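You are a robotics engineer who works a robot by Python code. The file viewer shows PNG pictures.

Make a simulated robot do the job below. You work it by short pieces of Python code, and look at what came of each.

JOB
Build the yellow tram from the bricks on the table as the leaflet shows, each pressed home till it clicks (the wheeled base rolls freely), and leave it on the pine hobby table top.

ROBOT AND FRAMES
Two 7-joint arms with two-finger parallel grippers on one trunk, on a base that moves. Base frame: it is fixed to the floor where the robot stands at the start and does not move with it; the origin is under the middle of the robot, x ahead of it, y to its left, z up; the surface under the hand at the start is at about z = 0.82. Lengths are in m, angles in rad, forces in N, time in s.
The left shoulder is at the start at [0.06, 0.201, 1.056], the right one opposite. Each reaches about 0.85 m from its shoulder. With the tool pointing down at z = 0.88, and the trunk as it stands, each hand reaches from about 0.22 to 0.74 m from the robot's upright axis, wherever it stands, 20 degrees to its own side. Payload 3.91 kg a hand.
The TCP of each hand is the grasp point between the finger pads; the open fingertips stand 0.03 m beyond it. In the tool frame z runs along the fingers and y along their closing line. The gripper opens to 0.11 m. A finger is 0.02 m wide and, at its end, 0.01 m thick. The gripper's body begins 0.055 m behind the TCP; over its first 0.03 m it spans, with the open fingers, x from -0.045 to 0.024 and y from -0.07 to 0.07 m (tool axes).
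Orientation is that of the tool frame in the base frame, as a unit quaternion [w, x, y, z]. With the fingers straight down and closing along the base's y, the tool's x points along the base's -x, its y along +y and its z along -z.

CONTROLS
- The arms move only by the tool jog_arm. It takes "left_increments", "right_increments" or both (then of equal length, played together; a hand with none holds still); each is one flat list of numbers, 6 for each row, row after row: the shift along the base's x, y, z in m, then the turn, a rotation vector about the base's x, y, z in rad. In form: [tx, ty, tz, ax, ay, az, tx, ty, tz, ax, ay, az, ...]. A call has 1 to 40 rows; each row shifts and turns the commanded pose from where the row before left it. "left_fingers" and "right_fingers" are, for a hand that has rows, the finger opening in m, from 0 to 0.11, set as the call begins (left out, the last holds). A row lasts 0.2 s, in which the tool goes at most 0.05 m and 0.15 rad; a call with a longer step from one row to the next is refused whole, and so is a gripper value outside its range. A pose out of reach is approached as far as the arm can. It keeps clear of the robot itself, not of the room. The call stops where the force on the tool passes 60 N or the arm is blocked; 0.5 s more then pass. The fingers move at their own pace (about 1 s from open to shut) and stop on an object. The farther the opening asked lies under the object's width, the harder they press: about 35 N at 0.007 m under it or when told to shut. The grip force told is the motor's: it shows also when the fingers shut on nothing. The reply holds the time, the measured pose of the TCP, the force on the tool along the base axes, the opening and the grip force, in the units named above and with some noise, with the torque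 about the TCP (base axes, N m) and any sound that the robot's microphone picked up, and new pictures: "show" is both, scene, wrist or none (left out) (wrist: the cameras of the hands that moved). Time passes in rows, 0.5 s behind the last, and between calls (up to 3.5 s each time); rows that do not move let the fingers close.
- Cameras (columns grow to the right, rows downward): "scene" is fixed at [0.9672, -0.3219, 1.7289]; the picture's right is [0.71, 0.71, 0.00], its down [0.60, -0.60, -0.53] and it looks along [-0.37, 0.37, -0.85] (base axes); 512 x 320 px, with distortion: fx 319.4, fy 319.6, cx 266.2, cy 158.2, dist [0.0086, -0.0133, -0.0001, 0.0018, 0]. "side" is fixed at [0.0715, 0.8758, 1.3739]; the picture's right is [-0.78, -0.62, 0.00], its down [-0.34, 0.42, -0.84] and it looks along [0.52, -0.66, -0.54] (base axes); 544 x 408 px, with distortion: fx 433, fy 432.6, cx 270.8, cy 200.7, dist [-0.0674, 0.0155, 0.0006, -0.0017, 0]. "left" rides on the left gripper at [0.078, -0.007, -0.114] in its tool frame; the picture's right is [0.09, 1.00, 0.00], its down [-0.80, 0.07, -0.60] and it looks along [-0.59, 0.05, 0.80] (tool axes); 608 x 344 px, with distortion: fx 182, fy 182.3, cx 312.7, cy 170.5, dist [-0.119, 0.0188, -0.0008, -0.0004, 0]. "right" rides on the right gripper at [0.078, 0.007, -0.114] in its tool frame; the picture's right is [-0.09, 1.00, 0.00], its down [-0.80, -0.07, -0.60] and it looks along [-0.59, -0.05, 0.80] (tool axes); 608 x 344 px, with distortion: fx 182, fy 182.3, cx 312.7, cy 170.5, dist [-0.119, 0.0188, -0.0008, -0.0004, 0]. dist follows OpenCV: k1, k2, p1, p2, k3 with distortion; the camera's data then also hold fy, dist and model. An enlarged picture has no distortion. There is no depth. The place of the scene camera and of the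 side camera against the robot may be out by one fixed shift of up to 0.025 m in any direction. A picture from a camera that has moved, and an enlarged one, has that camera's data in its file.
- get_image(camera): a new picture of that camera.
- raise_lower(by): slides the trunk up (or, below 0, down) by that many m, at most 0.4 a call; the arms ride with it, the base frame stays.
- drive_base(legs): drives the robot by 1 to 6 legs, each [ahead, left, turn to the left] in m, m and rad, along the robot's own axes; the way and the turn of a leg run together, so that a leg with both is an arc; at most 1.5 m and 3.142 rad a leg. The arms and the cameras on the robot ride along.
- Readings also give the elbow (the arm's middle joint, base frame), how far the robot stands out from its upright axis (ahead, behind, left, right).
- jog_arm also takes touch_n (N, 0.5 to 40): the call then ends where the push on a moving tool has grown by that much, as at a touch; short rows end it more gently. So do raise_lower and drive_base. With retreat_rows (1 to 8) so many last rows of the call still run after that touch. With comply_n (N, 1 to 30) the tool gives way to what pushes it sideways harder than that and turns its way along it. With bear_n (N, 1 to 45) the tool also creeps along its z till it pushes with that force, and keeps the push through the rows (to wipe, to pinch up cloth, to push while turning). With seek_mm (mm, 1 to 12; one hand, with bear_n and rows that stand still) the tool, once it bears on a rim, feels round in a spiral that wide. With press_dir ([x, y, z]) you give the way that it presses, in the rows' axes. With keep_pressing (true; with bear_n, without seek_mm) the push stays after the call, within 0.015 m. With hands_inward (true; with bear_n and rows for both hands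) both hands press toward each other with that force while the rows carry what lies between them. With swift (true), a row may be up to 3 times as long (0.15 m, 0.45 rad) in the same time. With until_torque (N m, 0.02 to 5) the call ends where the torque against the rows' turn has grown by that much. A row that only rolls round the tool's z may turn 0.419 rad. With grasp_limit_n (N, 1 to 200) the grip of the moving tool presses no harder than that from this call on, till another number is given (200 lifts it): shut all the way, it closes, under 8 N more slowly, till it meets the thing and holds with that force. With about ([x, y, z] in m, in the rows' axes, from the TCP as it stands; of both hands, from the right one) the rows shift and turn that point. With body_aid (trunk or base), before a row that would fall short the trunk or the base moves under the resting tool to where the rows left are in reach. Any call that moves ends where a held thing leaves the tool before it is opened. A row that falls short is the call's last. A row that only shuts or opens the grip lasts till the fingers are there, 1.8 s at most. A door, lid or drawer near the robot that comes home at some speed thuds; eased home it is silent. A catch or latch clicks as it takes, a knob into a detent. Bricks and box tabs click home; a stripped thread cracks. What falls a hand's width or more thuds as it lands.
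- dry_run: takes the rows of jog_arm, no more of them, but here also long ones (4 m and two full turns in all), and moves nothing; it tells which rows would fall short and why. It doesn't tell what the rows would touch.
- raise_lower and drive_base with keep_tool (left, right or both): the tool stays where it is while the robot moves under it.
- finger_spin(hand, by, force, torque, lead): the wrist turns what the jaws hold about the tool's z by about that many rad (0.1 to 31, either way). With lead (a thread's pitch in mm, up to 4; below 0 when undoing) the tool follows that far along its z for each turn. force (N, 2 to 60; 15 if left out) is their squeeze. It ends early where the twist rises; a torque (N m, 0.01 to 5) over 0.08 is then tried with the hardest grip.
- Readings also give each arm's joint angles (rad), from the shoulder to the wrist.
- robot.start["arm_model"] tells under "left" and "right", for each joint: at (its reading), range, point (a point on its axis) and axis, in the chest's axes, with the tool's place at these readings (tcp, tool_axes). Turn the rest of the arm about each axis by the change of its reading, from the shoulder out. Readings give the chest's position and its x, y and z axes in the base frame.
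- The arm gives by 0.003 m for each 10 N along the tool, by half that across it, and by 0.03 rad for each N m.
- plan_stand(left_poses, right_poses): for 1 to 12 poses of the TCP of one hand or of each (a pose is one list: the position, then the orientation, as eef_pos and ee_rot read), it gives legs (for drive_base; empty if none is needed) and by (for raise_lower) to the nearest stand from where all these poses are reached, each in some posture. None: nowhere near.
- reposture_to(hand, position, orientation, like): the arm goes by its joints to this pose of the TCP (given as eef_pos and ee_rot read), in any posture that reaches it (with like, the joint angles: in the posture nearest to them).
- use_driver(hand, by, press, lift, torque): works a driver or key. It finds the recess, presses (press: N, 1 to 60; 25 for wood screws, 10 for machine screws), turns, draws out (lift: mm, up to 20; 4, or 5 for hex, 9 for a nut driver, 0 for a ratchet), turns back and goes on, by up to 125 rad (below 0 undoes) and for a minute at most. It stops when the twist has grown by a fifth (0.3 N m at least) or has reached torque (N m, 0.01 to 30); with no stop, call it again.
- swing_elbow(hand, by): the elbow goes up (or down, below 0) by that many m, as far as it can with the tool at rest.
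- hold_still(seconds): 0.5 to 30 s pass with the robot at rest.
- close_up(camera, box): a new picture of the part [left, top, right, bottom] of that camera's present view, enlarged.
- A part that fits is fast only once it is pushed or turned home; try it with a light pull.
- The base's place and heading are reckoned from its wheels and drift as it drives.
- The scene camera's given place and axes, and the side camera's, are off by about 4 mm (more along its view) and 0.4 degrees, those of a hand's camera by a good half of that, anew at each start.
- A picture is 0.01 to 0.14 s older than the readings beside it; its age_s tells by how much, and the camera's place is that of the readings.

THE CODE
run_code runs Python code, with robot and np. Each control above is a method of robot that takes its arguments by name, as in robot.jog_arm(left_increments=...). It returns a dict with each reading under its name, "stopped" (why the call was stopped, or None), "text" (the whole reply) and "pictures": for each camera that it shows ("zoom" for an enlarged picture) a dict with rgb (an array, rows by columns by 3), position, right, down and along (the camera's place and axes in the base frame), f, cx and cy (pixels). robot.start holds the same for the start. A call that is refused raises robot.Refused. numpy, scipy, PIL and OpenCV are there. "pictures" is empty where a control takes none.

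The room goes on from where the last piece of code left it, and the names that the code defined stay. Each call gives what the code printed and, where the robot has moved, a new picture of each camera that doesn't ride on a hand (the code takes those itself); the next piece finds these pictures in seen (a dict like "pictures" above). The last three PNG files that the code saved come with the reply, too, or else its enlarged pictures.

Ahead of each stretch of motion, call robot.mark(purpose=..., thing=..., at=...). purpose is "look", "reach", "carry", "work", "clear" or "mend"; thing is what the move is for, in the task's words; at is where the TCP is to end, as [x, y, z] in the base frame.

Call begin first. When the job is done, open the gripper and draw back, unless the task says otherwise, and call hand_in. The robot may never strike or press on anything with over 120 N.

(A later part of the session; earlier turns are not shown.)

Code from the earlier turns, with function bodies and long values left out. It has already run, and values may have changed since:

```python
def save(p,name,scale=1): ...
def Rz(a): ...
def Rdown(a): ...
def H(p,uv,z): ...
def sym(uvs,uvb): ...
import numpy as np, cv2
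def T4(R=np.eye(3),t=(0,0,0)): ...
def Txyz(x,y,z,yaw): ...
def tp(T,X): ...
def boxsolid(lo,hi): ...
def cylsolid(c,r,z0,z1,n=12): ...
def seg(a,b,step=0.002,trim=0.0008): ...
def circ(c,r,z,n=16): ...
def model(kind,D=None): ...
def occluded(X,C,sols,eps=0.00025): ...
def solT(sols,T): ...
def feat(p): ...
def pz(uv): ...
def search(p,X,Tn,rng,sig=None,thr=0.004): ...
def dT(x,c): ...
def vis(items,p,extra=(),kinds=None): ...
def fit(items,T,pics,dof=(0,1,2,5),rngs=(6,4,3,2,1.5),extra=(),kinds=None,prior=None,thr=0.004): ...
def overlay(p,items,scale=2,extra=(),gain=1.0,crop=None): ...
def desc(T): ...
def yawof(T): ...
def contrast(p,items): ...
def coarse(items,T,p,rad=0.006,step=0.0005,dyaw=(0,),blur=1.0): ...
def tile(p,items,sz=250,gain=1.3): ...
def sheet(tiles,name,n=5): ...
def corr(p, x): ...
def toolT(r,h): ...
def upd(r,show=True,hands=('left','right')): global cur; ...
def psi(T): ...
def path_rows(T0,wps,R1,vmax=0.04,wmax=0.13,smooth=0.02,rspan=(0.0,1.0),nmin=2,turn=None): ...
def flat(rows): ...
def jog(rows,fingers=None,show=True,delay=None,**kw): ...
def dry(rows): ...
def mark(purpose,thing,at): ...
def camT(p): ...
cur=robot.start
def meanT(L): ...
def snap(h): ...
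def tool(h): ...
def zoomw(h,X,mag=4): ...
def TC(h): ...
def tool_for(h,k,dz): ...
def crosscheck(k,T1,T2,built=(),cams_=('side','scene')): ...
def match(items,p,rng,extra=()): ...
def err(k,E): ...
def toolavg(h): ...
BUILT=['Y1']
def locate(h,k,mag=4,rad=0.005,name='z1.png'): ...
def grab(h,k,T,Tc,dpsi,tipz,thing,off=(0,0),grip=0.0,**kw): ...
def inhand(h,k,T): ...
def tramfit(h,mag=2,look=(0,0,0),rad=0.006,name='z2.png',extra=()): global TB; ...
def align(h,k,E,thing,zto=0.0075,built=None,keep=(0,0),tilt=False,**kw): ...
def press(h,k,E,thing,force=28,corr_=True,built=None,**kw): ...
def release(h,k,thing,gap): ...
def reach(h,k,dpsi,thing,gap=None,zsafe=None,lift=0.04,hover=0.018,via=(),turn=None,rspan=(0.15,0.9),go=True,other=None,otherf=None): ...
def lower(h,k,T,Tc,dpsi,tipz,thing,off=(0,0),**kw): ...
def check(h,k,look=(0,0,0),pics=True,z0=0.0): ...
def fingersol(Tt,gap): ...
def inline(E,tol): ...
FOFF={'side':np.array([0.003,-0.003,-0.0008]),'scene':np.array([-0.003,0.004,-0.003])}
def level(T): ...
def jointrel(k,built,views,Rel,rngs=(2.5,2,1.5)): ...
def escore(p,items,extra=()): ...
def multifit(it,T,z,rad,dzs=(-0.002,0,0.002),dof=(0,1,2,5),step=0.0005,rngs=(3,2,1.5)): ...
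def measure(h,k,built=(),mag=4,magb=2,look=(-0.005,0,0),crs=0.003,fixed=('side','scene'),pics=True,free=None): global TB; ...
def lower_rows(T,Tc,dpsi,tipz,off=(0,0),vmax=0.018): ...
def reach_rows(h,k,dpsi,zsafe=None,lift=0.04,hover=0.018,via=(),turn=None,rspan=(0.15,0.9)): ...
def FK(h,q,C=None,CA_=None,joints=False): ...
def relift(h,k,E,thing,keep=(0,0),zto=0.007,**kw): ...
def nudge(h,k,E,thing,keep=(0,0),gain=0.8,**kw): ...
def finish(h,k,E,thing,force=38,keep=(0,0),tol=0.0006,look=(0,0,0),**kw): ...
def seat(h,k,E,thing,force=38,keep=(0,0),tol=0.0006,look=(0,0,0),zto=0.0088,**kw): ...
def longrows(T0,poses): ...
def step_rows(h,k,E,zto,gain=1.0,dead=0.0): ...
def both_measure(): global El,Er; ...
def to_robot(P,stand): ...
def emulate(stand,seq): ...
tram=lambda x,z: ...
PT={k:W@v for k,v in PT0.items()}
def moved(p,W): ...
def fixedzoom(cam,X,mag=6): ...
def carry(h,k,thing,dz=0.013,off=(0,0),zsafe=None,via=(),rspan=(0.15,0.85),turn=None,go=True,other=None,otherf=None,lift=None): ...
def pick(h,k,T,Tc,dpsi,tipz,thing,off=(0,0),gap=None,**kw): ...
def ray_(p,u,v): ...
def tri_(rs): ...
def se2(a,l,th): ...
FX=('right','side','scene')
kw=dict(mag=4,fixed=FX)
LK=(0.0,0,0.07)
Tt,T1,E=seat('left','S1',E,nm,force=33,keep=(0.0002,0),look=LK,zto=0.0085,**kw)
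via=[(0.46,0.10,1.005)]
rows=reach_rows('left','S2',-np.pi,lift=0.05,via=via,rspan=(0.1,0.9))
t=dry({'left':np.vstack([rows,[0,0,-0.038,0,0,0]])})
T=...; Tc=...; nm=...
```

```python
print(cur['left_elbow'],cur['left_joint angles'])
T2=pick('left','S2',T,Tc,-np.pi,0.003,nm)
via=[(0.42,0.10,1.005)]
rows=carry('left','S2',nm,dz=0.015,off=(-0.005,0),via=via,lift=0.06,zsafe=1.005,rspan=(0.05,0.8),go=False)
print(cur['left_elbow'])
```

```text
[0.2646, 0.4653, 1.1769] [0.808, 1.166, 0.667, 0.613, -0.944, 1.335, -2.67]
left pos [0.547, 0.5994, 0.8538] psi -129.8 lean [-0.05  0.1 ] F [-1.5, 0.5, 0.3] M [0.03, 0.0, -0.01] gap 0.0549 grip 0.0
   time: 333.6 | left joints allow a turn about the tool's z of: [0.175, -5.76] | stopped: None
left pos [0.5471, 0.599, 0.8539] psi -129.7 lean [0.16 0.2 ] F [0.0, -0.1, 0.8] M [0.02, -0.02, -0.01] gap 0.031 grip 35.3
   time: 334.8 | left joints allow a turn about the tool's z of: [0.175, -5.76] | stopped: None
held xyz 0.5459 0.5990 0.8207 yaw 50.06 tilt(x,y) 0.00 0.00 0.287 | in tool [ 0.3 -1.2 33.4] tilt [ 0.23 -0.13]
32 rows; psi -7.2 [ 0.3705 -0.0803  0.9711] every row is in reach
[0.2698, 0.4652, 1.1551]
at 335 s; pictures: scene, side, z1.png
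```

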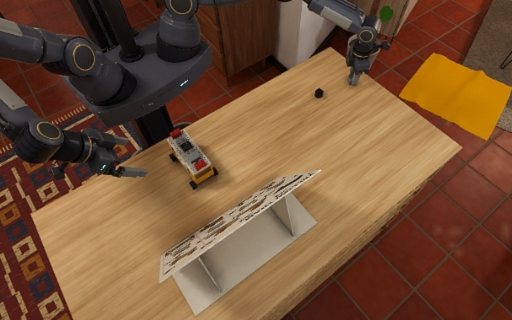

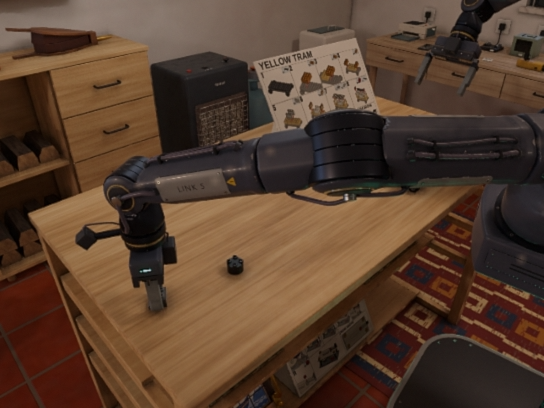

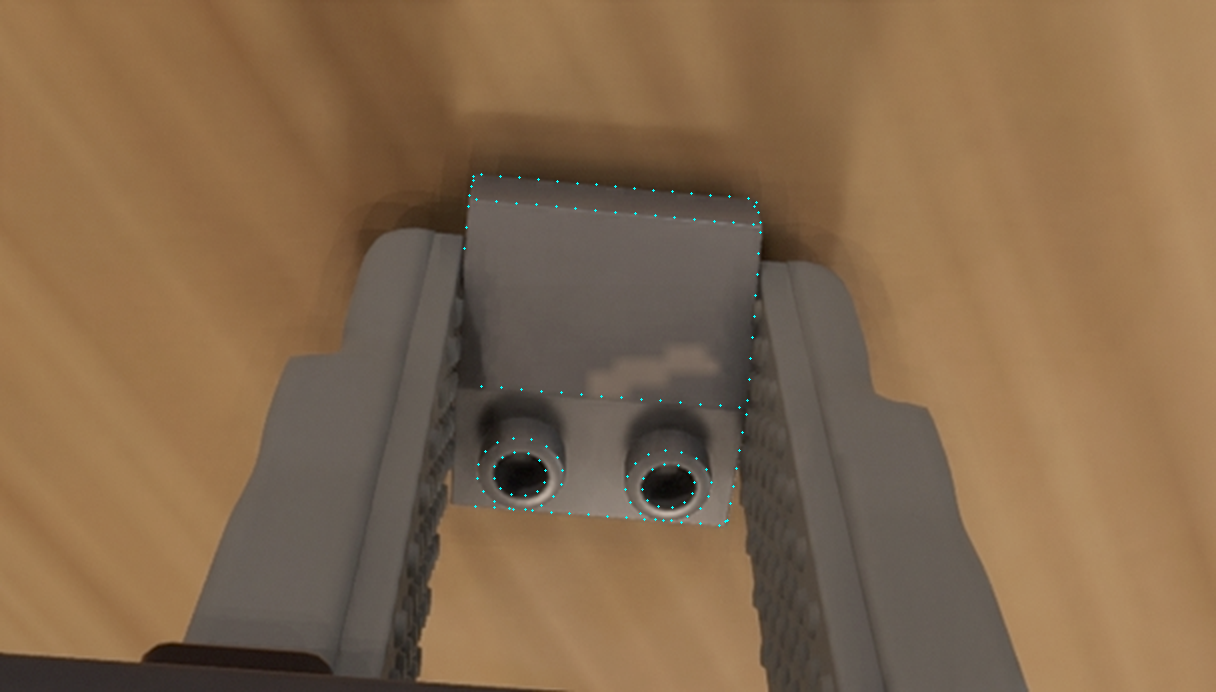

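```python
rows=carry('left','S2',nm,dz=0.015,off=(-0.005,0),via=via,lift=0.06,zsafe=1.005,rspan=(0.05,0.8))
LK=(-0.04,0,0.07)
Tt,T1,E=measure('left','S2',BUILT,look=LK,crs=0.004,**kw)
```

```text
32 rows; psi -7.2 [ 0.3705 -0.0803  0.9711] every row is in reach
left pos [0.3694, -0.0802, 0.9709] psi -7.6 lean [-0.1   0.24] F [-0.4, -0.5, 0.7] M [0.01, -0.02, -0.01] gap 0.031 grip 35.4
   time: 342.2 | left joints allow a turn about the tool's z of: [4.363, -3.142] | stopped: None
in tool [ 0.3 -0.9 33.3] | tram xyz 0.4048 -0.0866 0.8541 yaw -7.63 tilt(x,y) 0.00 0.00 0.225 775
hand [ 5.3 -1.1 14. ] | right [ 5.4 -1.3 14. ] 0.38 | side [ 5.3 -1.1 14. ] 0.19 | scene [ 6.3 -1.1 14. ] 0.29 | TRI [ 5.5 -1.1 14.2]
REL xyz 0.0053 -0.0009 0.0143 yaw -0.13 tilt(x,y) 0.67 0.40 [(0, 0, 401, 0.3), (0, 1, 135, 0.4), (0, 0, 773, 0.23), (1, 0, 1832, 0.31), (1, 1, 81, 0.31), (2, 0, 2125, 0.37), (2, 1, 53, 0.13), (3, 0, 1448, 0.24), (3, 1, 129, 0.56)]
at 342 s; pictures: scene, side, z1.png
```

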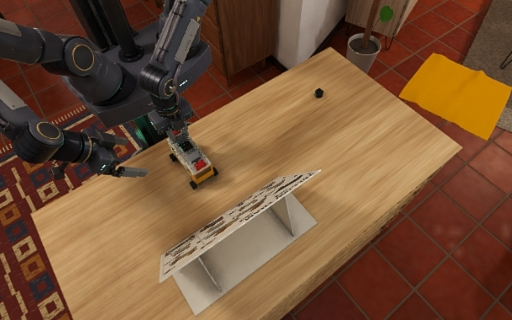

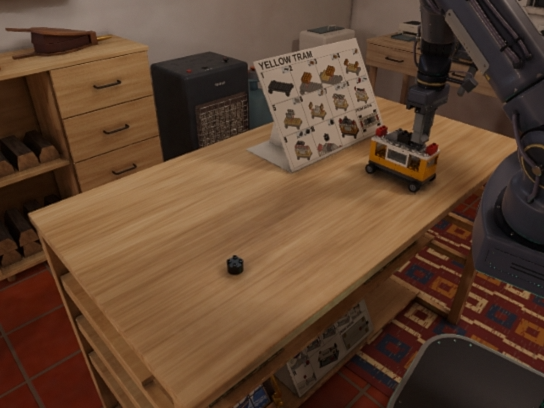

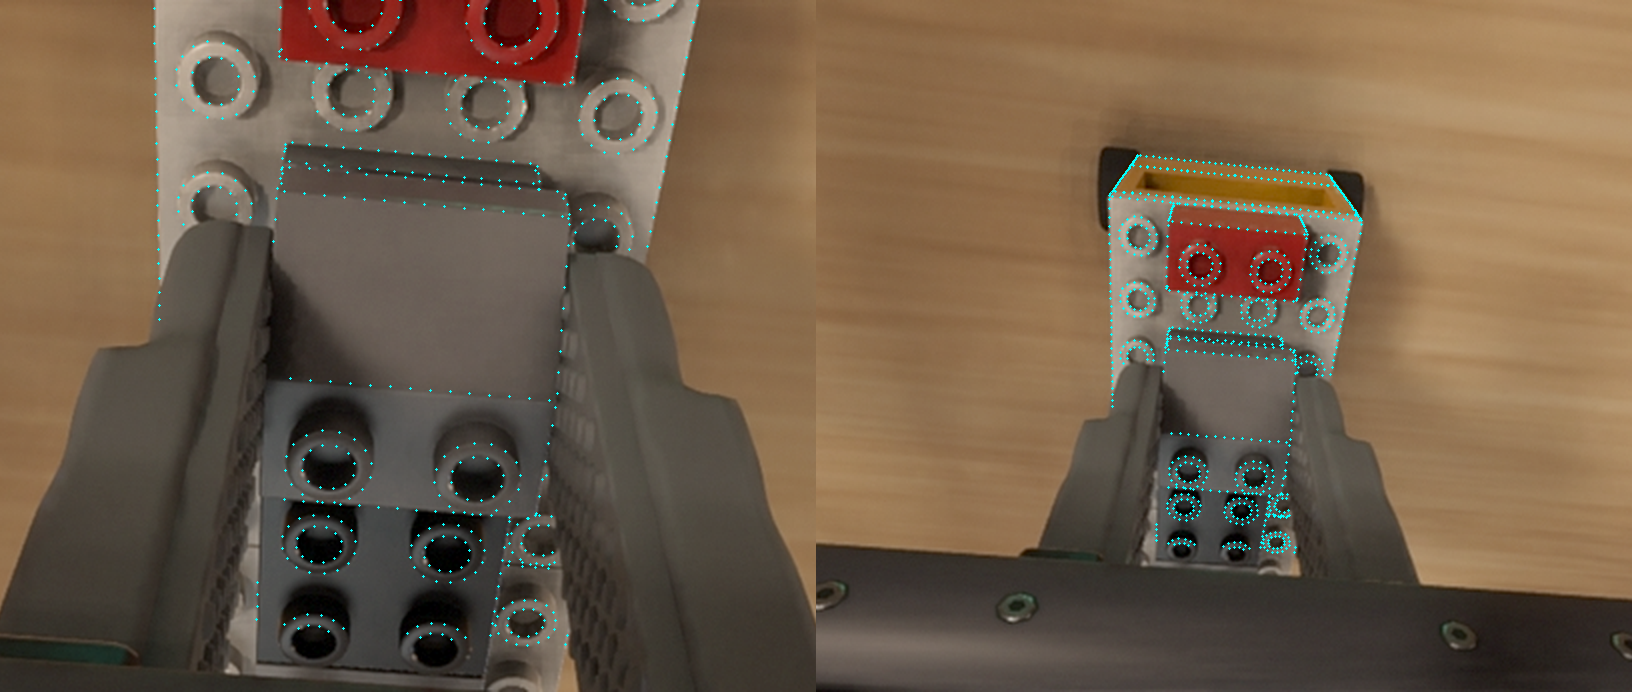

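```python
Tt,T1,E=seat('left','S2',E,nm,force=33,keep=(-0.0002,0),look=LK,zto=0.0085,**kw)
```

```text
left pos [0.3748, -0.0803, 0.9645] psi -7.6 lean [-0.1   0.24] F [-0.5, 0.1, 0.1] M [0.01, 0.0, 0.02] gap 0.031 grip 35.4
   time: 343.1 | left joints allow a turn about the tool's z of: [4.363, -3.142] | stopped: None
in tool [ 0.4 -1.2 33.4] | tram xyz 0.4053 -0.0858 0.8530 yaw -7.60 tilt(x,y) 0.00 0.00 0.221 787
hand [ 0.4 -0.9  8.8] | right [ 0.3 -1.4  8.8] 0.33 | side [0.  0.1 8.8] 0.16 | scene [ 0.6 -0.7  8.8] 0.27 | TRI [ 0.4 -0.8  9.1]
REL xyz 0.0005 -0.0009 0.0089 yaw -0.13 tilt(x,y) -0.87 0.56 [(0, 0, 393, 0.33), (0, 1, 133, 0.37), (0, 0, 781, 0.22), (1, 0, 1951, 0.3), (1, 1, 80, 0.36), (2, 0, 2174, 0.38), (2, 1, 53, 0.33), (3, 0, 1486, 0.26), (3, 1, 97, 0.34)]
left pos [0.3749, -0.0817, 0.9659] psi -7.6 lean [-0.1   0.24] F [1.3, 0.3, -0.9] M [-0.01, -0.03, -0.01] gap 0.031 grip 35.0
   time: 343.7 | left joints allow a turn about the tool's z of: [4.363, -3.142] | stopped: None
in tool [ 0.4 -0.9 33.3] | tram xyz 0.4070 -0.0867 0.8528 yaw -7.69 tilt(x,y) 0.00 0.00 0.228 766
hand [ 0.6 -0.2  7.4] | right [ 0.5 -0.1  7.4] 0.21 | side [0.2 0.1 7.4] 0.23 | scene [ 0.6 -0.3  7.4] 0.29 | TRI [ 0.5 -0.3  7.5]
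REL xyz 0.0006 -0.0001 0.0075 yaw -0.06 tilt(x,y) -0.76 0.48 [(0, 0, 379, 0.34), (0, 1, 133, 0.44), (0, 0, 766, 0.25), (1, 0, 2004, 0.31), (1, 1, 80, 0.25), (2, 0, 2183, 0.37), (2, 1, 59, 0.45), (3, 0, 1524, 0.25), (3, 1, 99, 0.32)]
left pos [0.3742, -0.082, 0.9567] psi -7.5 lean [ 0.23 -0.01] F [-0.1, 0.8, 1.5] M [0.01, 0.01, 0.01] gap 0.031 grip 35.1
   time: 346.7 | left joints allow a turn about the tool's z of: [4.363, -3.142] | heard: click | stopped in row 12 (left hand): the force on the tool changed by as much as was asked; the commanded pose now lies on the row's line, as far along as the tool got | stopped: stopped in row 12 (left hand): the force on the tool changed by as much as was asked; the commanded pose now lies on the row's line, as far along as the tool got
in tool [ 0.2 -0.9 33.5] | tram xyz 0.4068 -0.0887 0.8529 yaw -7.47 tilt(x,y) 0.00 0.00 0.23 750
hand [-0.1 -0.3  0.1] | right [-0.  -0.3  0.1] 0.42 | side [-0.  -0.3  0.1] 0.18 | scene [-0.3 -0.3  0.1] 0.28 | TRI [-0.1 -0.3  0.1]
REL xyz -0.0000 -0.0001 0.0001 yaw -0.10 tilt(x,y) -0.16 0.36 [(0, 0, 366, 0.36), (0, 1, 138, 0.39), (0, 0, 746, 0.24), (1, 0, 2115, 0.31), (1, 1, 76, 0.25), (2, 0, 2165, 0.36), (2, 1, 49, 0.26), (3, 0, 1584, 0.26), (3, 1, 110, 0.25)]
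at 347 s; pictures: scene, side, z1.png
```

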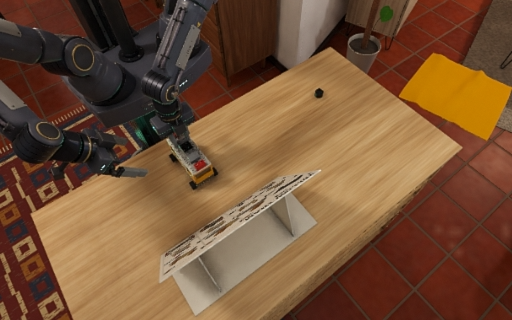

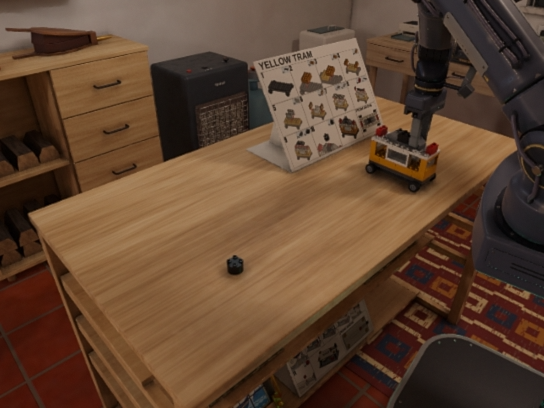

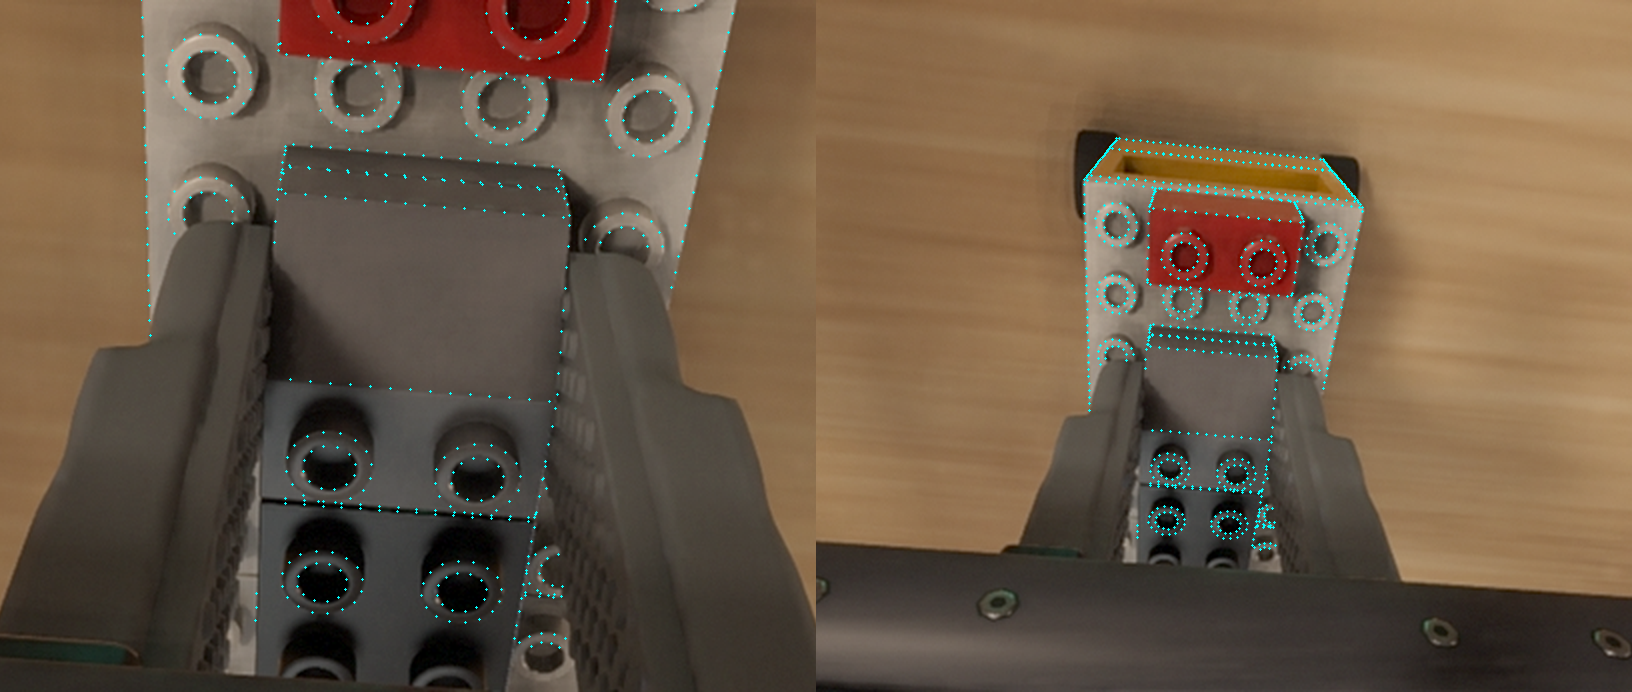

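```python
via=[(0.42,0.10,1.005)]
rows=reach_rows('left','O',0,lift=0.05,via=via); t=dry({'left':np.vstack([rows,[0,0,-0.038,0,0,0]])}); print(len(rows),t)
if t.startswith('every row'):
    release('left','S2',nm,0.055)
    nm='black round 2x2 brick'
    T,Tc=reach('left','O',0,nm,lift=0.05,via=via)
```

```text
18 every row is in reach
18 rows [0.497  0.4491 0.8917] every row is in reach
left pos [0.4977, 0.4493, 0.8886] psi -3.2 lean [-0.35 -0.1 ] F [0.2, 0.4, -1.2] M [0.03, -0.03, 0.03] gap 0.0547 grip 0.1
   time: 351.5 | left joints allow a turn about the tool's z of: [3.142, -4.189] | stopped: None
O xyz 0.4978 0.4487 0.8203 yaw -3.34 tilt(x,y) 0.00 0.00 0.253 177 was [0.497  0.4491]
at 351 s; pictures: scene, side, z1.png
```

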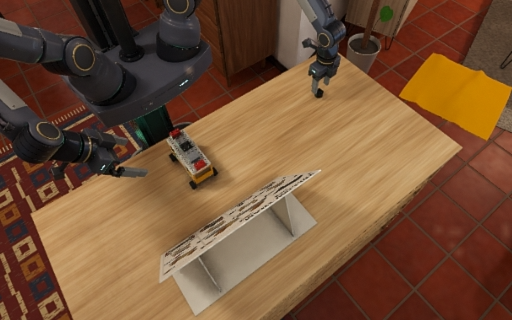

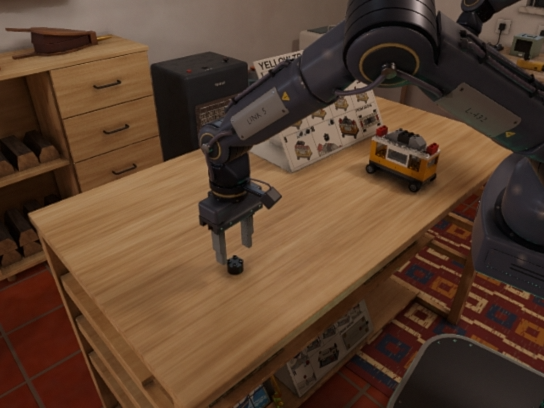

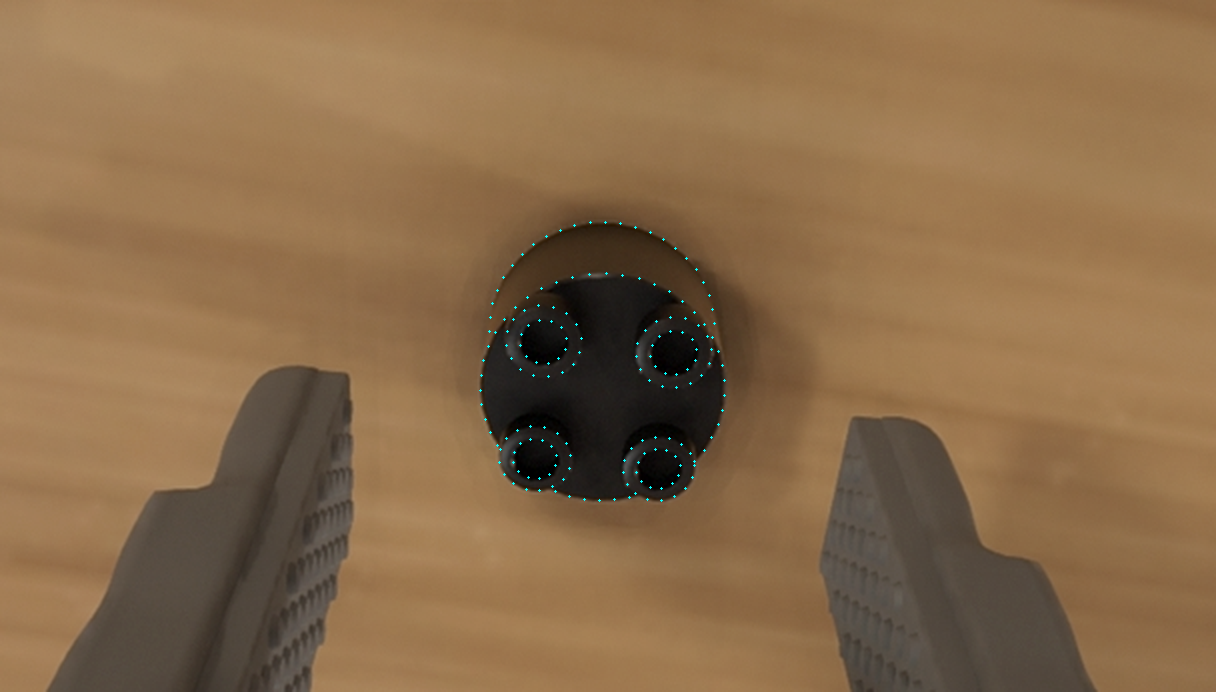

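```python
T2=pick('left','O',T,Tc,0,0.0035,nm)
via=[(0.43,0.10,1.02)]
rows=carry('left','O',nm,dz=0.014,via=via,lift=0.06,zsafe=1.022,go=False)
```

```text
left pos [0.4962, 0.4491, 0.8549] psi -3.3 lean [-0.11  0.12] F [0.8, 0.5, -0.8] M [-0.01, -0.01, 0.0] gap 0.0547 grip 0.0
   time: 352.9 | left joints allow a turn about the tool's z of: [3.142, -4.189] | stopped: None
left pos [0.4963, 0.4493, 0.8551] psi -3.2 lean [-0.11  0.  ] F [0.0, 0.3, -0.5] M [0.01, 0.01, 0.01] gap 0.0305 grip 34.8
   time: 353.9 | left joints allow a turn about the tool's z of: [3.142, -4.189] | stopped: None
held xyz 0.4969 0.4480 0.8202 yaw -3.33 tilt(x,y) 0.00 0.00 0.29 | in tool [-0.  -1.1 33.6] tilt [0.18 0.05]
20 rows; psi -7.3 [ 0.4069 -0.0875  0.9901] every row is in reach
at 354 s; pictures: scene, side, z1.png
```

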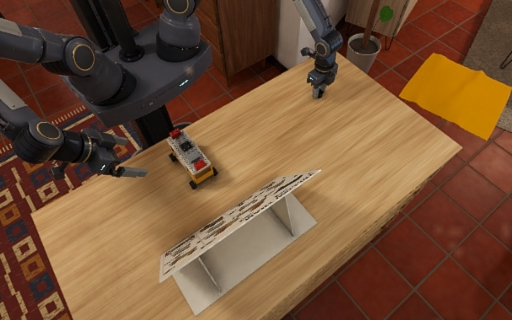

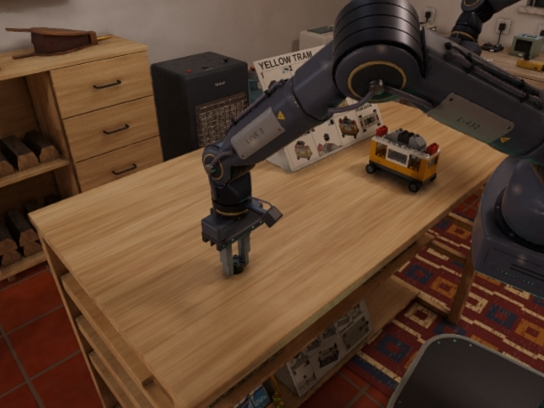

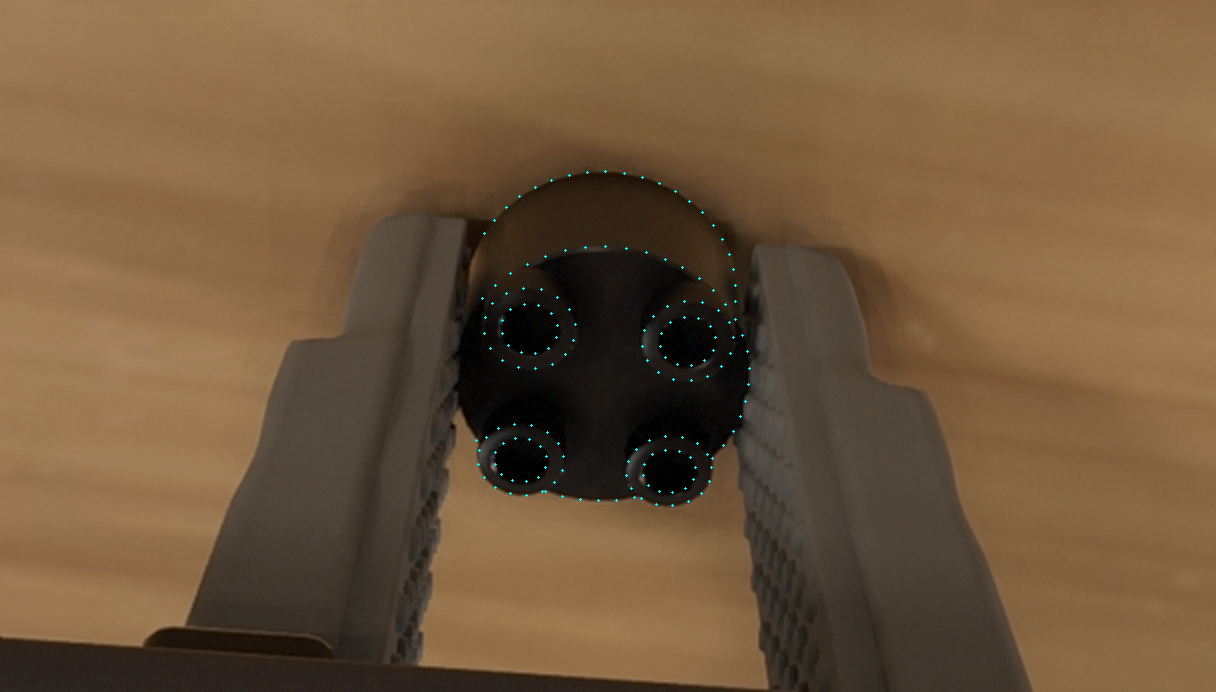

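```python
rows=carry('left','O',nm,dz=0.014,via=via,lift=0.06,zsafe=1.022)
LK=(-0.02,0,0.075)
Tt,T1,E=measure('left','O',BUILT,look=LK,crs=0.004,**kw)
```

```text
20 rows; psi -7.3 [ 0.4069 -0.0875  0.9901] every row is in reach
left pos [0.4073, -0.0899, 0.9912] psi -7.1 lean [0.12 0.11] F [-0.5, 1.2, 0.2] M [0.0, -0.01, 0.04] gap 0.0305 grip 35.2
   time: 358.2 | left joints allow a turn about the tool's z of: [4.363, -3.142] | stopped: None
in tool [ 0.3 -1.1 33.3] | tram xyz 0.4053 -0.0875 0.8516 yaw -7.50 tilt(x,y) 0.00 0.00 0.273 1059
hand [ 1.4 -2.2 14.1] | right [ 1.3 -0.3 14.1] 0.35 | drop side 0.39 | scene [ 0.2 -2.  14.1] 0.29 | TRI [ 1.  -2.2 15. ]
  start -> [ 1.  -2.3 14.9] 2.1161
  start -> [ 1.1 -2.3 14.8] 2.117
REL xyz 0.0011 -0.0023 0.0148 yaw -0.00 tilt(x,y) -0.23 -0.08 [(0, 0, 470, 0.34), (0, 1, 155, 0.45), (0, 0, 1056, 0.29), (1, 0, 1644, 0.3), (1, 1, 43, 0.6), (2, 0, 1484, 0.27), (2, 1, 81, 0.51)]
at 358 s; pictures: scene, side, z1.png, z2.png
```

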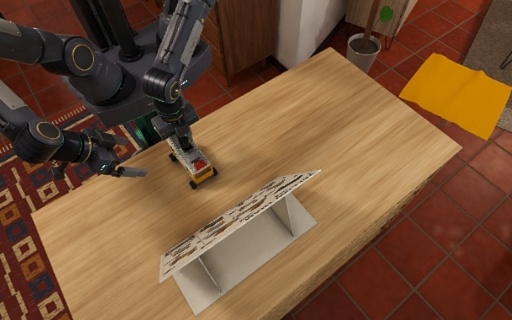

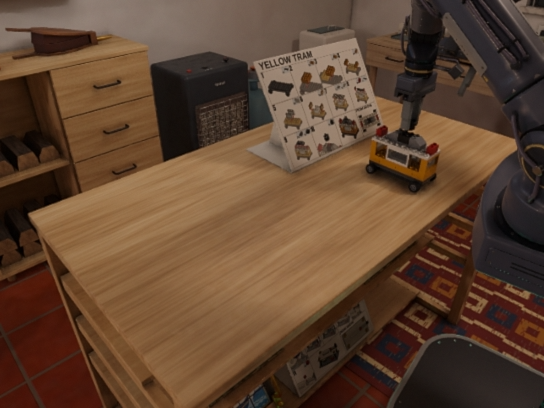

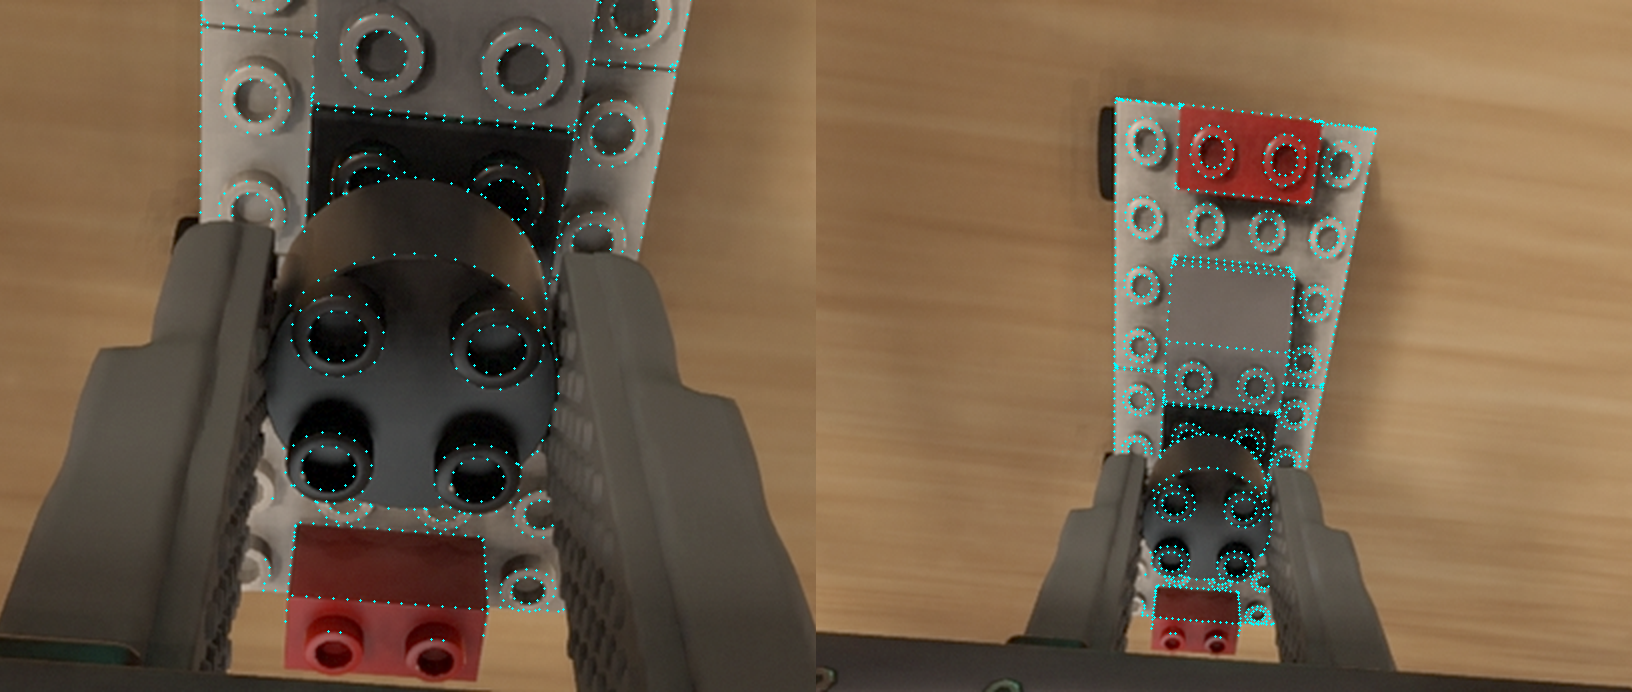

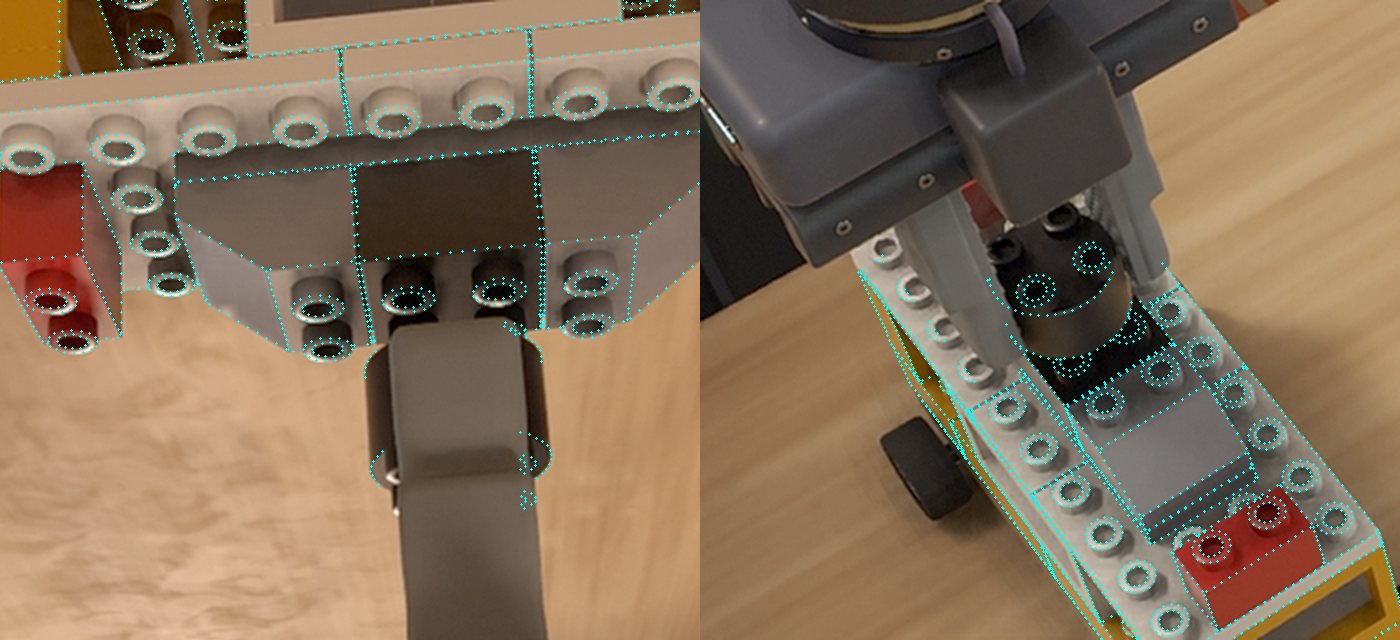

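```python
Tt,T1,E=seat('left','O',E,nm,force=32,look=LK,zto=0.0085,tol=0.00055,**kw)
```

```text
left pos [0.4065, -0.0849, 0.9836] psi -7.1 lean [0.12 0.11] F [0.6, -0.4, 0.5] M [0.0, 0.0, -0.01] gap 0.0305 grip 34.6
   time: 359.1 | left joints allow a turn about the tool's z of: [4.363, -3.142] | stopped: None
in tool [ 0.3 -1.1 33.1] | tram xyz 0.4049 -0.0877 0.8535 yaw -7.47 tilt(x,y) 0.00 0.00 0.283 1077
hand [-0.   1.1  7.2] | right [-0.1  2.4  7.2] 0.27 | drop side 0.39 | scene [-0.7  0.8  7.2] 0.29 | TRI [-0.2  0.9  7.8]
REL xyz -0.0002 0.0009 0.0077 yaw -0.15 tilt(x,y) -0.46 -0.16 [(0, 0, 468, 0.34), (0, 1, 154, 0.41), (0, 0, 1109, 0.29), (1, 0, 1697, 0.31), (1, 1, 45, 0.46), (2, 0, 1442, 0.25), (2, 1, 83, 0.44)]
left pos [0.4063, -0.0861, 0.981] psi -7.1 lean [0.12 0.11] F [0.7, 0.5, 0.2] M [0.02, 0.03, 0.03] gap 0.0305 grip 35.2
   time: 360.1 | left joints allow a turn about the tool's z of: [4.363, -3.142] | stopped: None
in tool [ 0.3 -1.1 33.2] | tram xyz 0.4044 -0.0880 0.8531 yaw -7.55 tilt(x,y) 0.00 0.00 0.298 1026
hand [0.4 0.4 5. ] | right [0.3 1.9 5. ] 0.49 | drop side 0.39 | scene [0.1 0.4 5. ] 0.36 | TRI [0.3 0.4 5.5]
REL xyz 0.0003 0.0004 0.0052 yaw 0.11 tilt(x,y) -0.27 -0.31 [(0, 0, 450, 0.31), (0, 1, 157, 0.41), (0, 0, 1049, 0.29), (1, 0, 1755, 0.31), (1, 1, 47, 0.63), (2, 0, 1439, 0.25), (2, 1, 83, 0.42)]
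left pos [0.4076, -0.0868, 0.9758] psi -7.2 lean [0.35 0.09] F [0.3, -0.9, 0.6] M [0.03, 0.04, 0.0] gap 0.0305 grip 34.9
   time: 363.2 | left joints allow a turn about the tool's z of: [4.363, -3.142] | heard: click | stopped in row 13 (left hand): the force on the tool changed by as much as was asked; the commanded pose now lies on the row's line, as far along as the tool got | stopped: stopped in row 13 (left hand): the force on the tool changed by as much as was asked; the commanded pose now lies on the row's line, as far along as the tool got
in tool [ 0.6 -1.1 32.8] | tram xyz 0.4071 -0.0887 0.8532 yaw -7.66 tilt(x,y) 0.00 0.00 0.265 1103
hand [-0.2  0.1  0. ] | right [ 0.  -0.9  0. ] 0.27 | side [-0.3  0.4  0. ] 0.35 | scene [ 0.2 -0.   0. ] 0.34 | TRI [-0.   0.  -0.3]
REL xyz -0.0001 0.0001 -0.0002 yaw 0.46 tilt(x,y) -0.26 -0.34 [(0, 0, 477, 0.37), (0, 1, 149, 0.47), (0, 0, 1106, 0.28), (1, 0, 1783, 0.3), (1, 1, 39, 0.37), (2, 0, 2002, 0.38), (2, 1, 57, 0.36), (3, 0, 1412, 0.26), (3, 1, 83, 0.46)]
at 363 s; pictures: scene, side, z1.png
```

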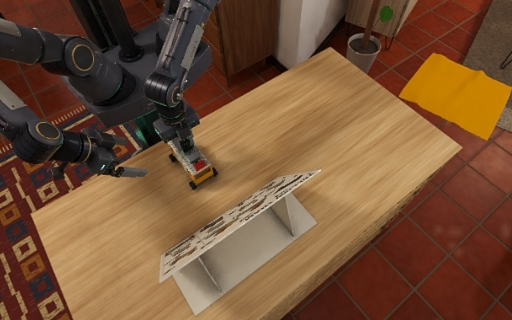

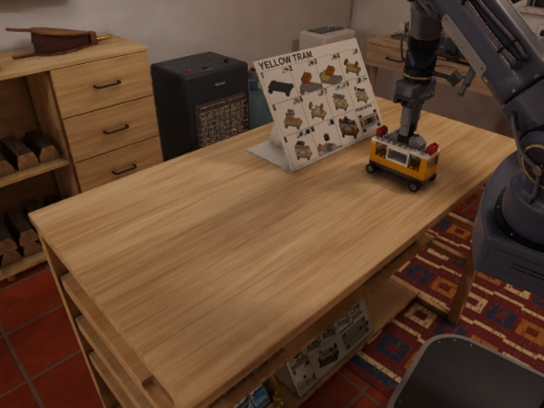

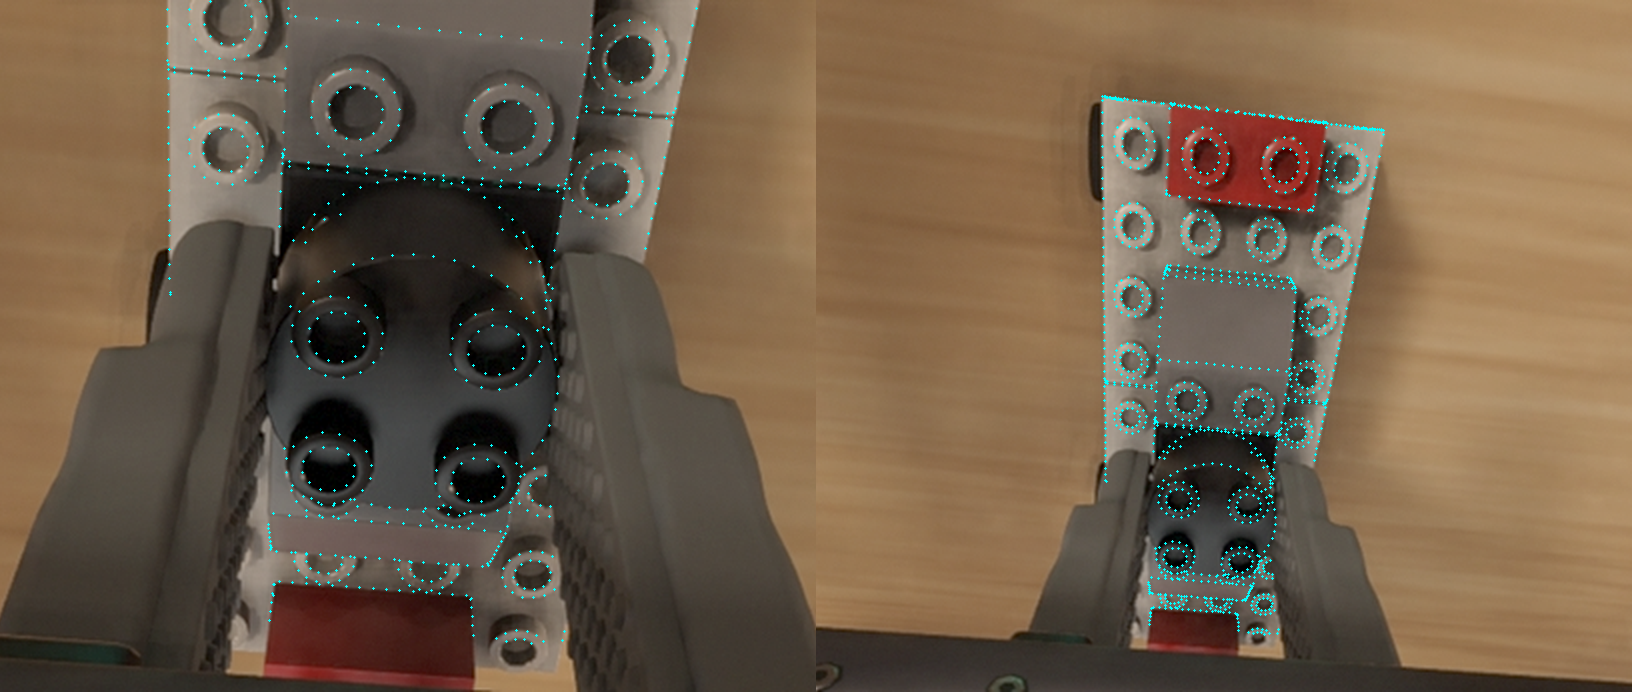

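```python
p=toolT(cur,'left')[:3,3]; mark('work',nm,p+[0,0,0.003])
r=jog({'left':[[0,0,0.001,0,0,0]]*3+[[0]*6]*4})
print([l for l in r['text'].split('\n') if 'force' in l and 'right' not in l])
z=robot.close_up(camera='side',box=[350,105,460,200])['pictures']['zoom']; save(z,'a.png',2)
Tt,T1,E=measure('left','O',BUILT,look=LK,mag=4,fixed=('right',),pics=False)
```

```text
left pos [0.4061, -0.0851, 0.9769] psi -7.2 lean [0.35 0.09] F [0.7, -0.9, -1.9] M [0.01, 0.03, 0.02] gap 0.0305 grip 34.9
   time: 364.7 | left joints allow a turn about the tool's z of: [4.363, -3.142] | stopped: None
['left_wrist_force: [0.7, -0.9, -1.9]', 'left_mean force: [0.02, 0.02, -2.15]', 'left_grip_force: 34.9']
in tool [ 0.3 -1.  33.1] | tram xyz 0.4052 -0.0872 0.8533 yaw -7.57 tilt(x,y) 0.00 0.00 0.251 1093
hand [ 0.1  0.2 -0.3] | right [-0.   1.  -0.3] 0.43 | TRI [-0.1  0.2  0.1]
REL xyz 0.0000 0.0001 -0.0001 yaw 0.48 tilt(x,y) -0.49 -0.26 [(0, 0, 482, 0.35), (0, 1, 155, 0.46), (0, 0, 1090, 0.26), (1, 0, 1833, 0.3), (1, 1, 39, 0.44)]
at 365 s; pictures: scene, side, a.png, z1.png
```

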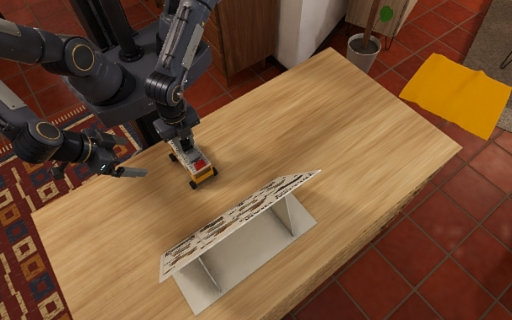

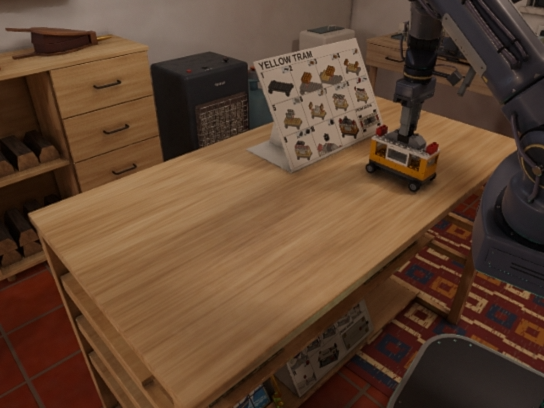

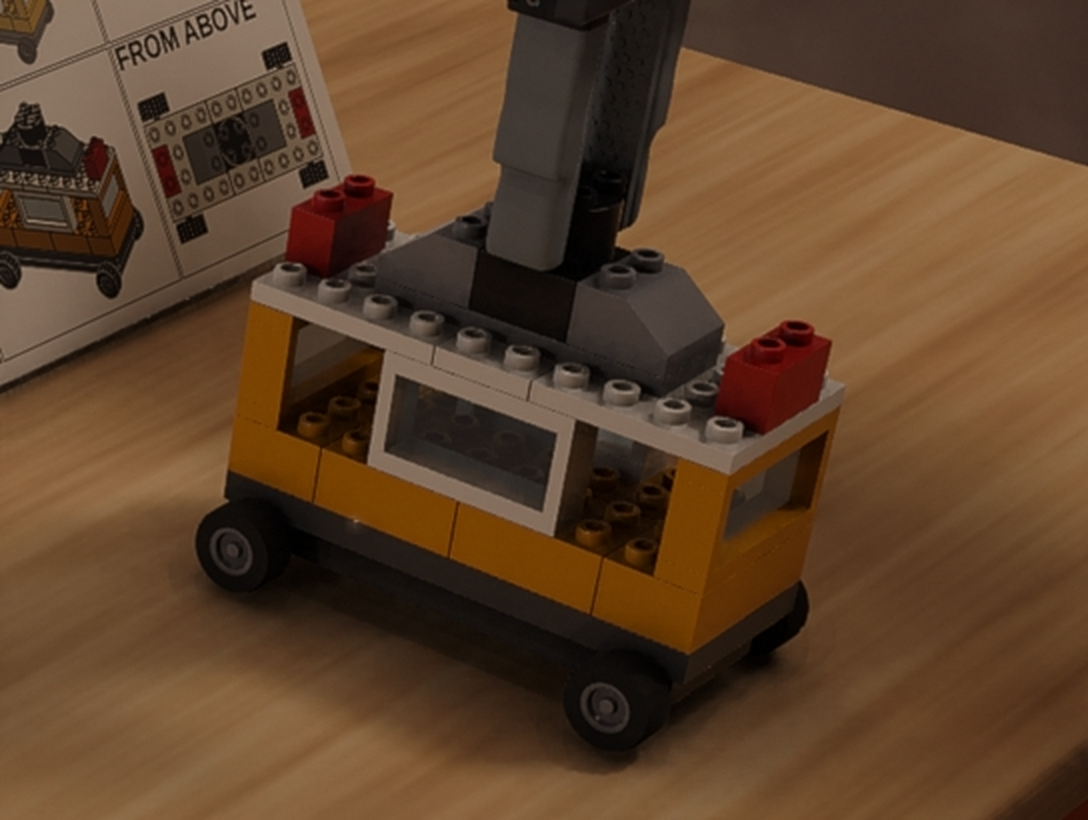

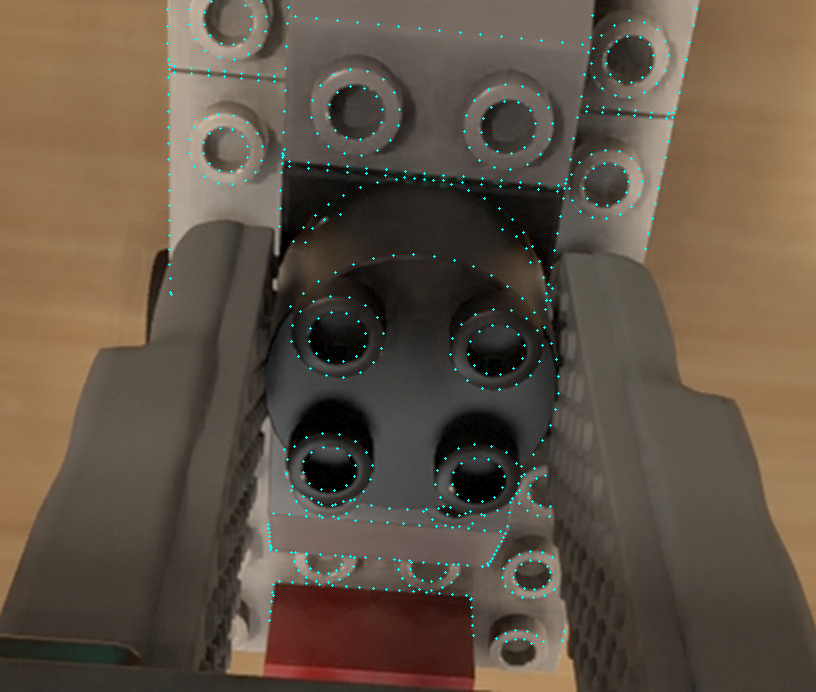

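```python
p=toolT(cur,'left')[:3,3]; mark('carry','yellow tram',p-[0,0,0.002])
r=jog({'left':[[0,0,-0.0008,0,0,0]]*5},touch_n=2.5)
if cur['left_wrist_force'][2]>-1.2:
    release('left','O',nm,0.08)
    Tt=toolT(cur,'left'); p=Tt[:3,3]; goal=np.array([0.37,0.16,1.07])
    rows=path_rows(Tt,[p+[0,0,0.06],goal],Tt[:3,:3],smooth=0.015); t=dry({'left':rows}); print(len(rows),t)
    if t.startswith('every row'):
        mark('clear','yellow tram',goal); jog({'left':rows})
```

```text
left pos [0.4062, -0.0867, 0.9755] psi -7.2 lean [0.35 0.09] F [0.3, -1.1, 0.8] M [-0.04, -0.01, 0.02] gap 0.0305 grip 35.4
   time: 366.3 | left joints allow a turn about the tool's z of: [4.363, -3.142] | stopped in row 5 (left hand): the force on the tool changed by as much as was asked; the commanded pose now lies on the row's line, as far along as the tool got | stopped: stopped in row 5 (left hand): the force on the tool changed by as much as was asked; the commanded pose now lies on the row's line, as far along as the tool got
10 every row is in reach
left pos [0.3703, 0.1601, 1.0717] psi -7.1 lean [ 0.33 -0.25] F [0.6, -0.2, -0.1] M [0.0, -0.01, 0.01] gap 0.0801 grip 0.1
   time: 370.1 | left joints allow a turn about the tool's z of: [4.189, -2.618] | stopped: None
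at 370 s; pictures: scene, side
```

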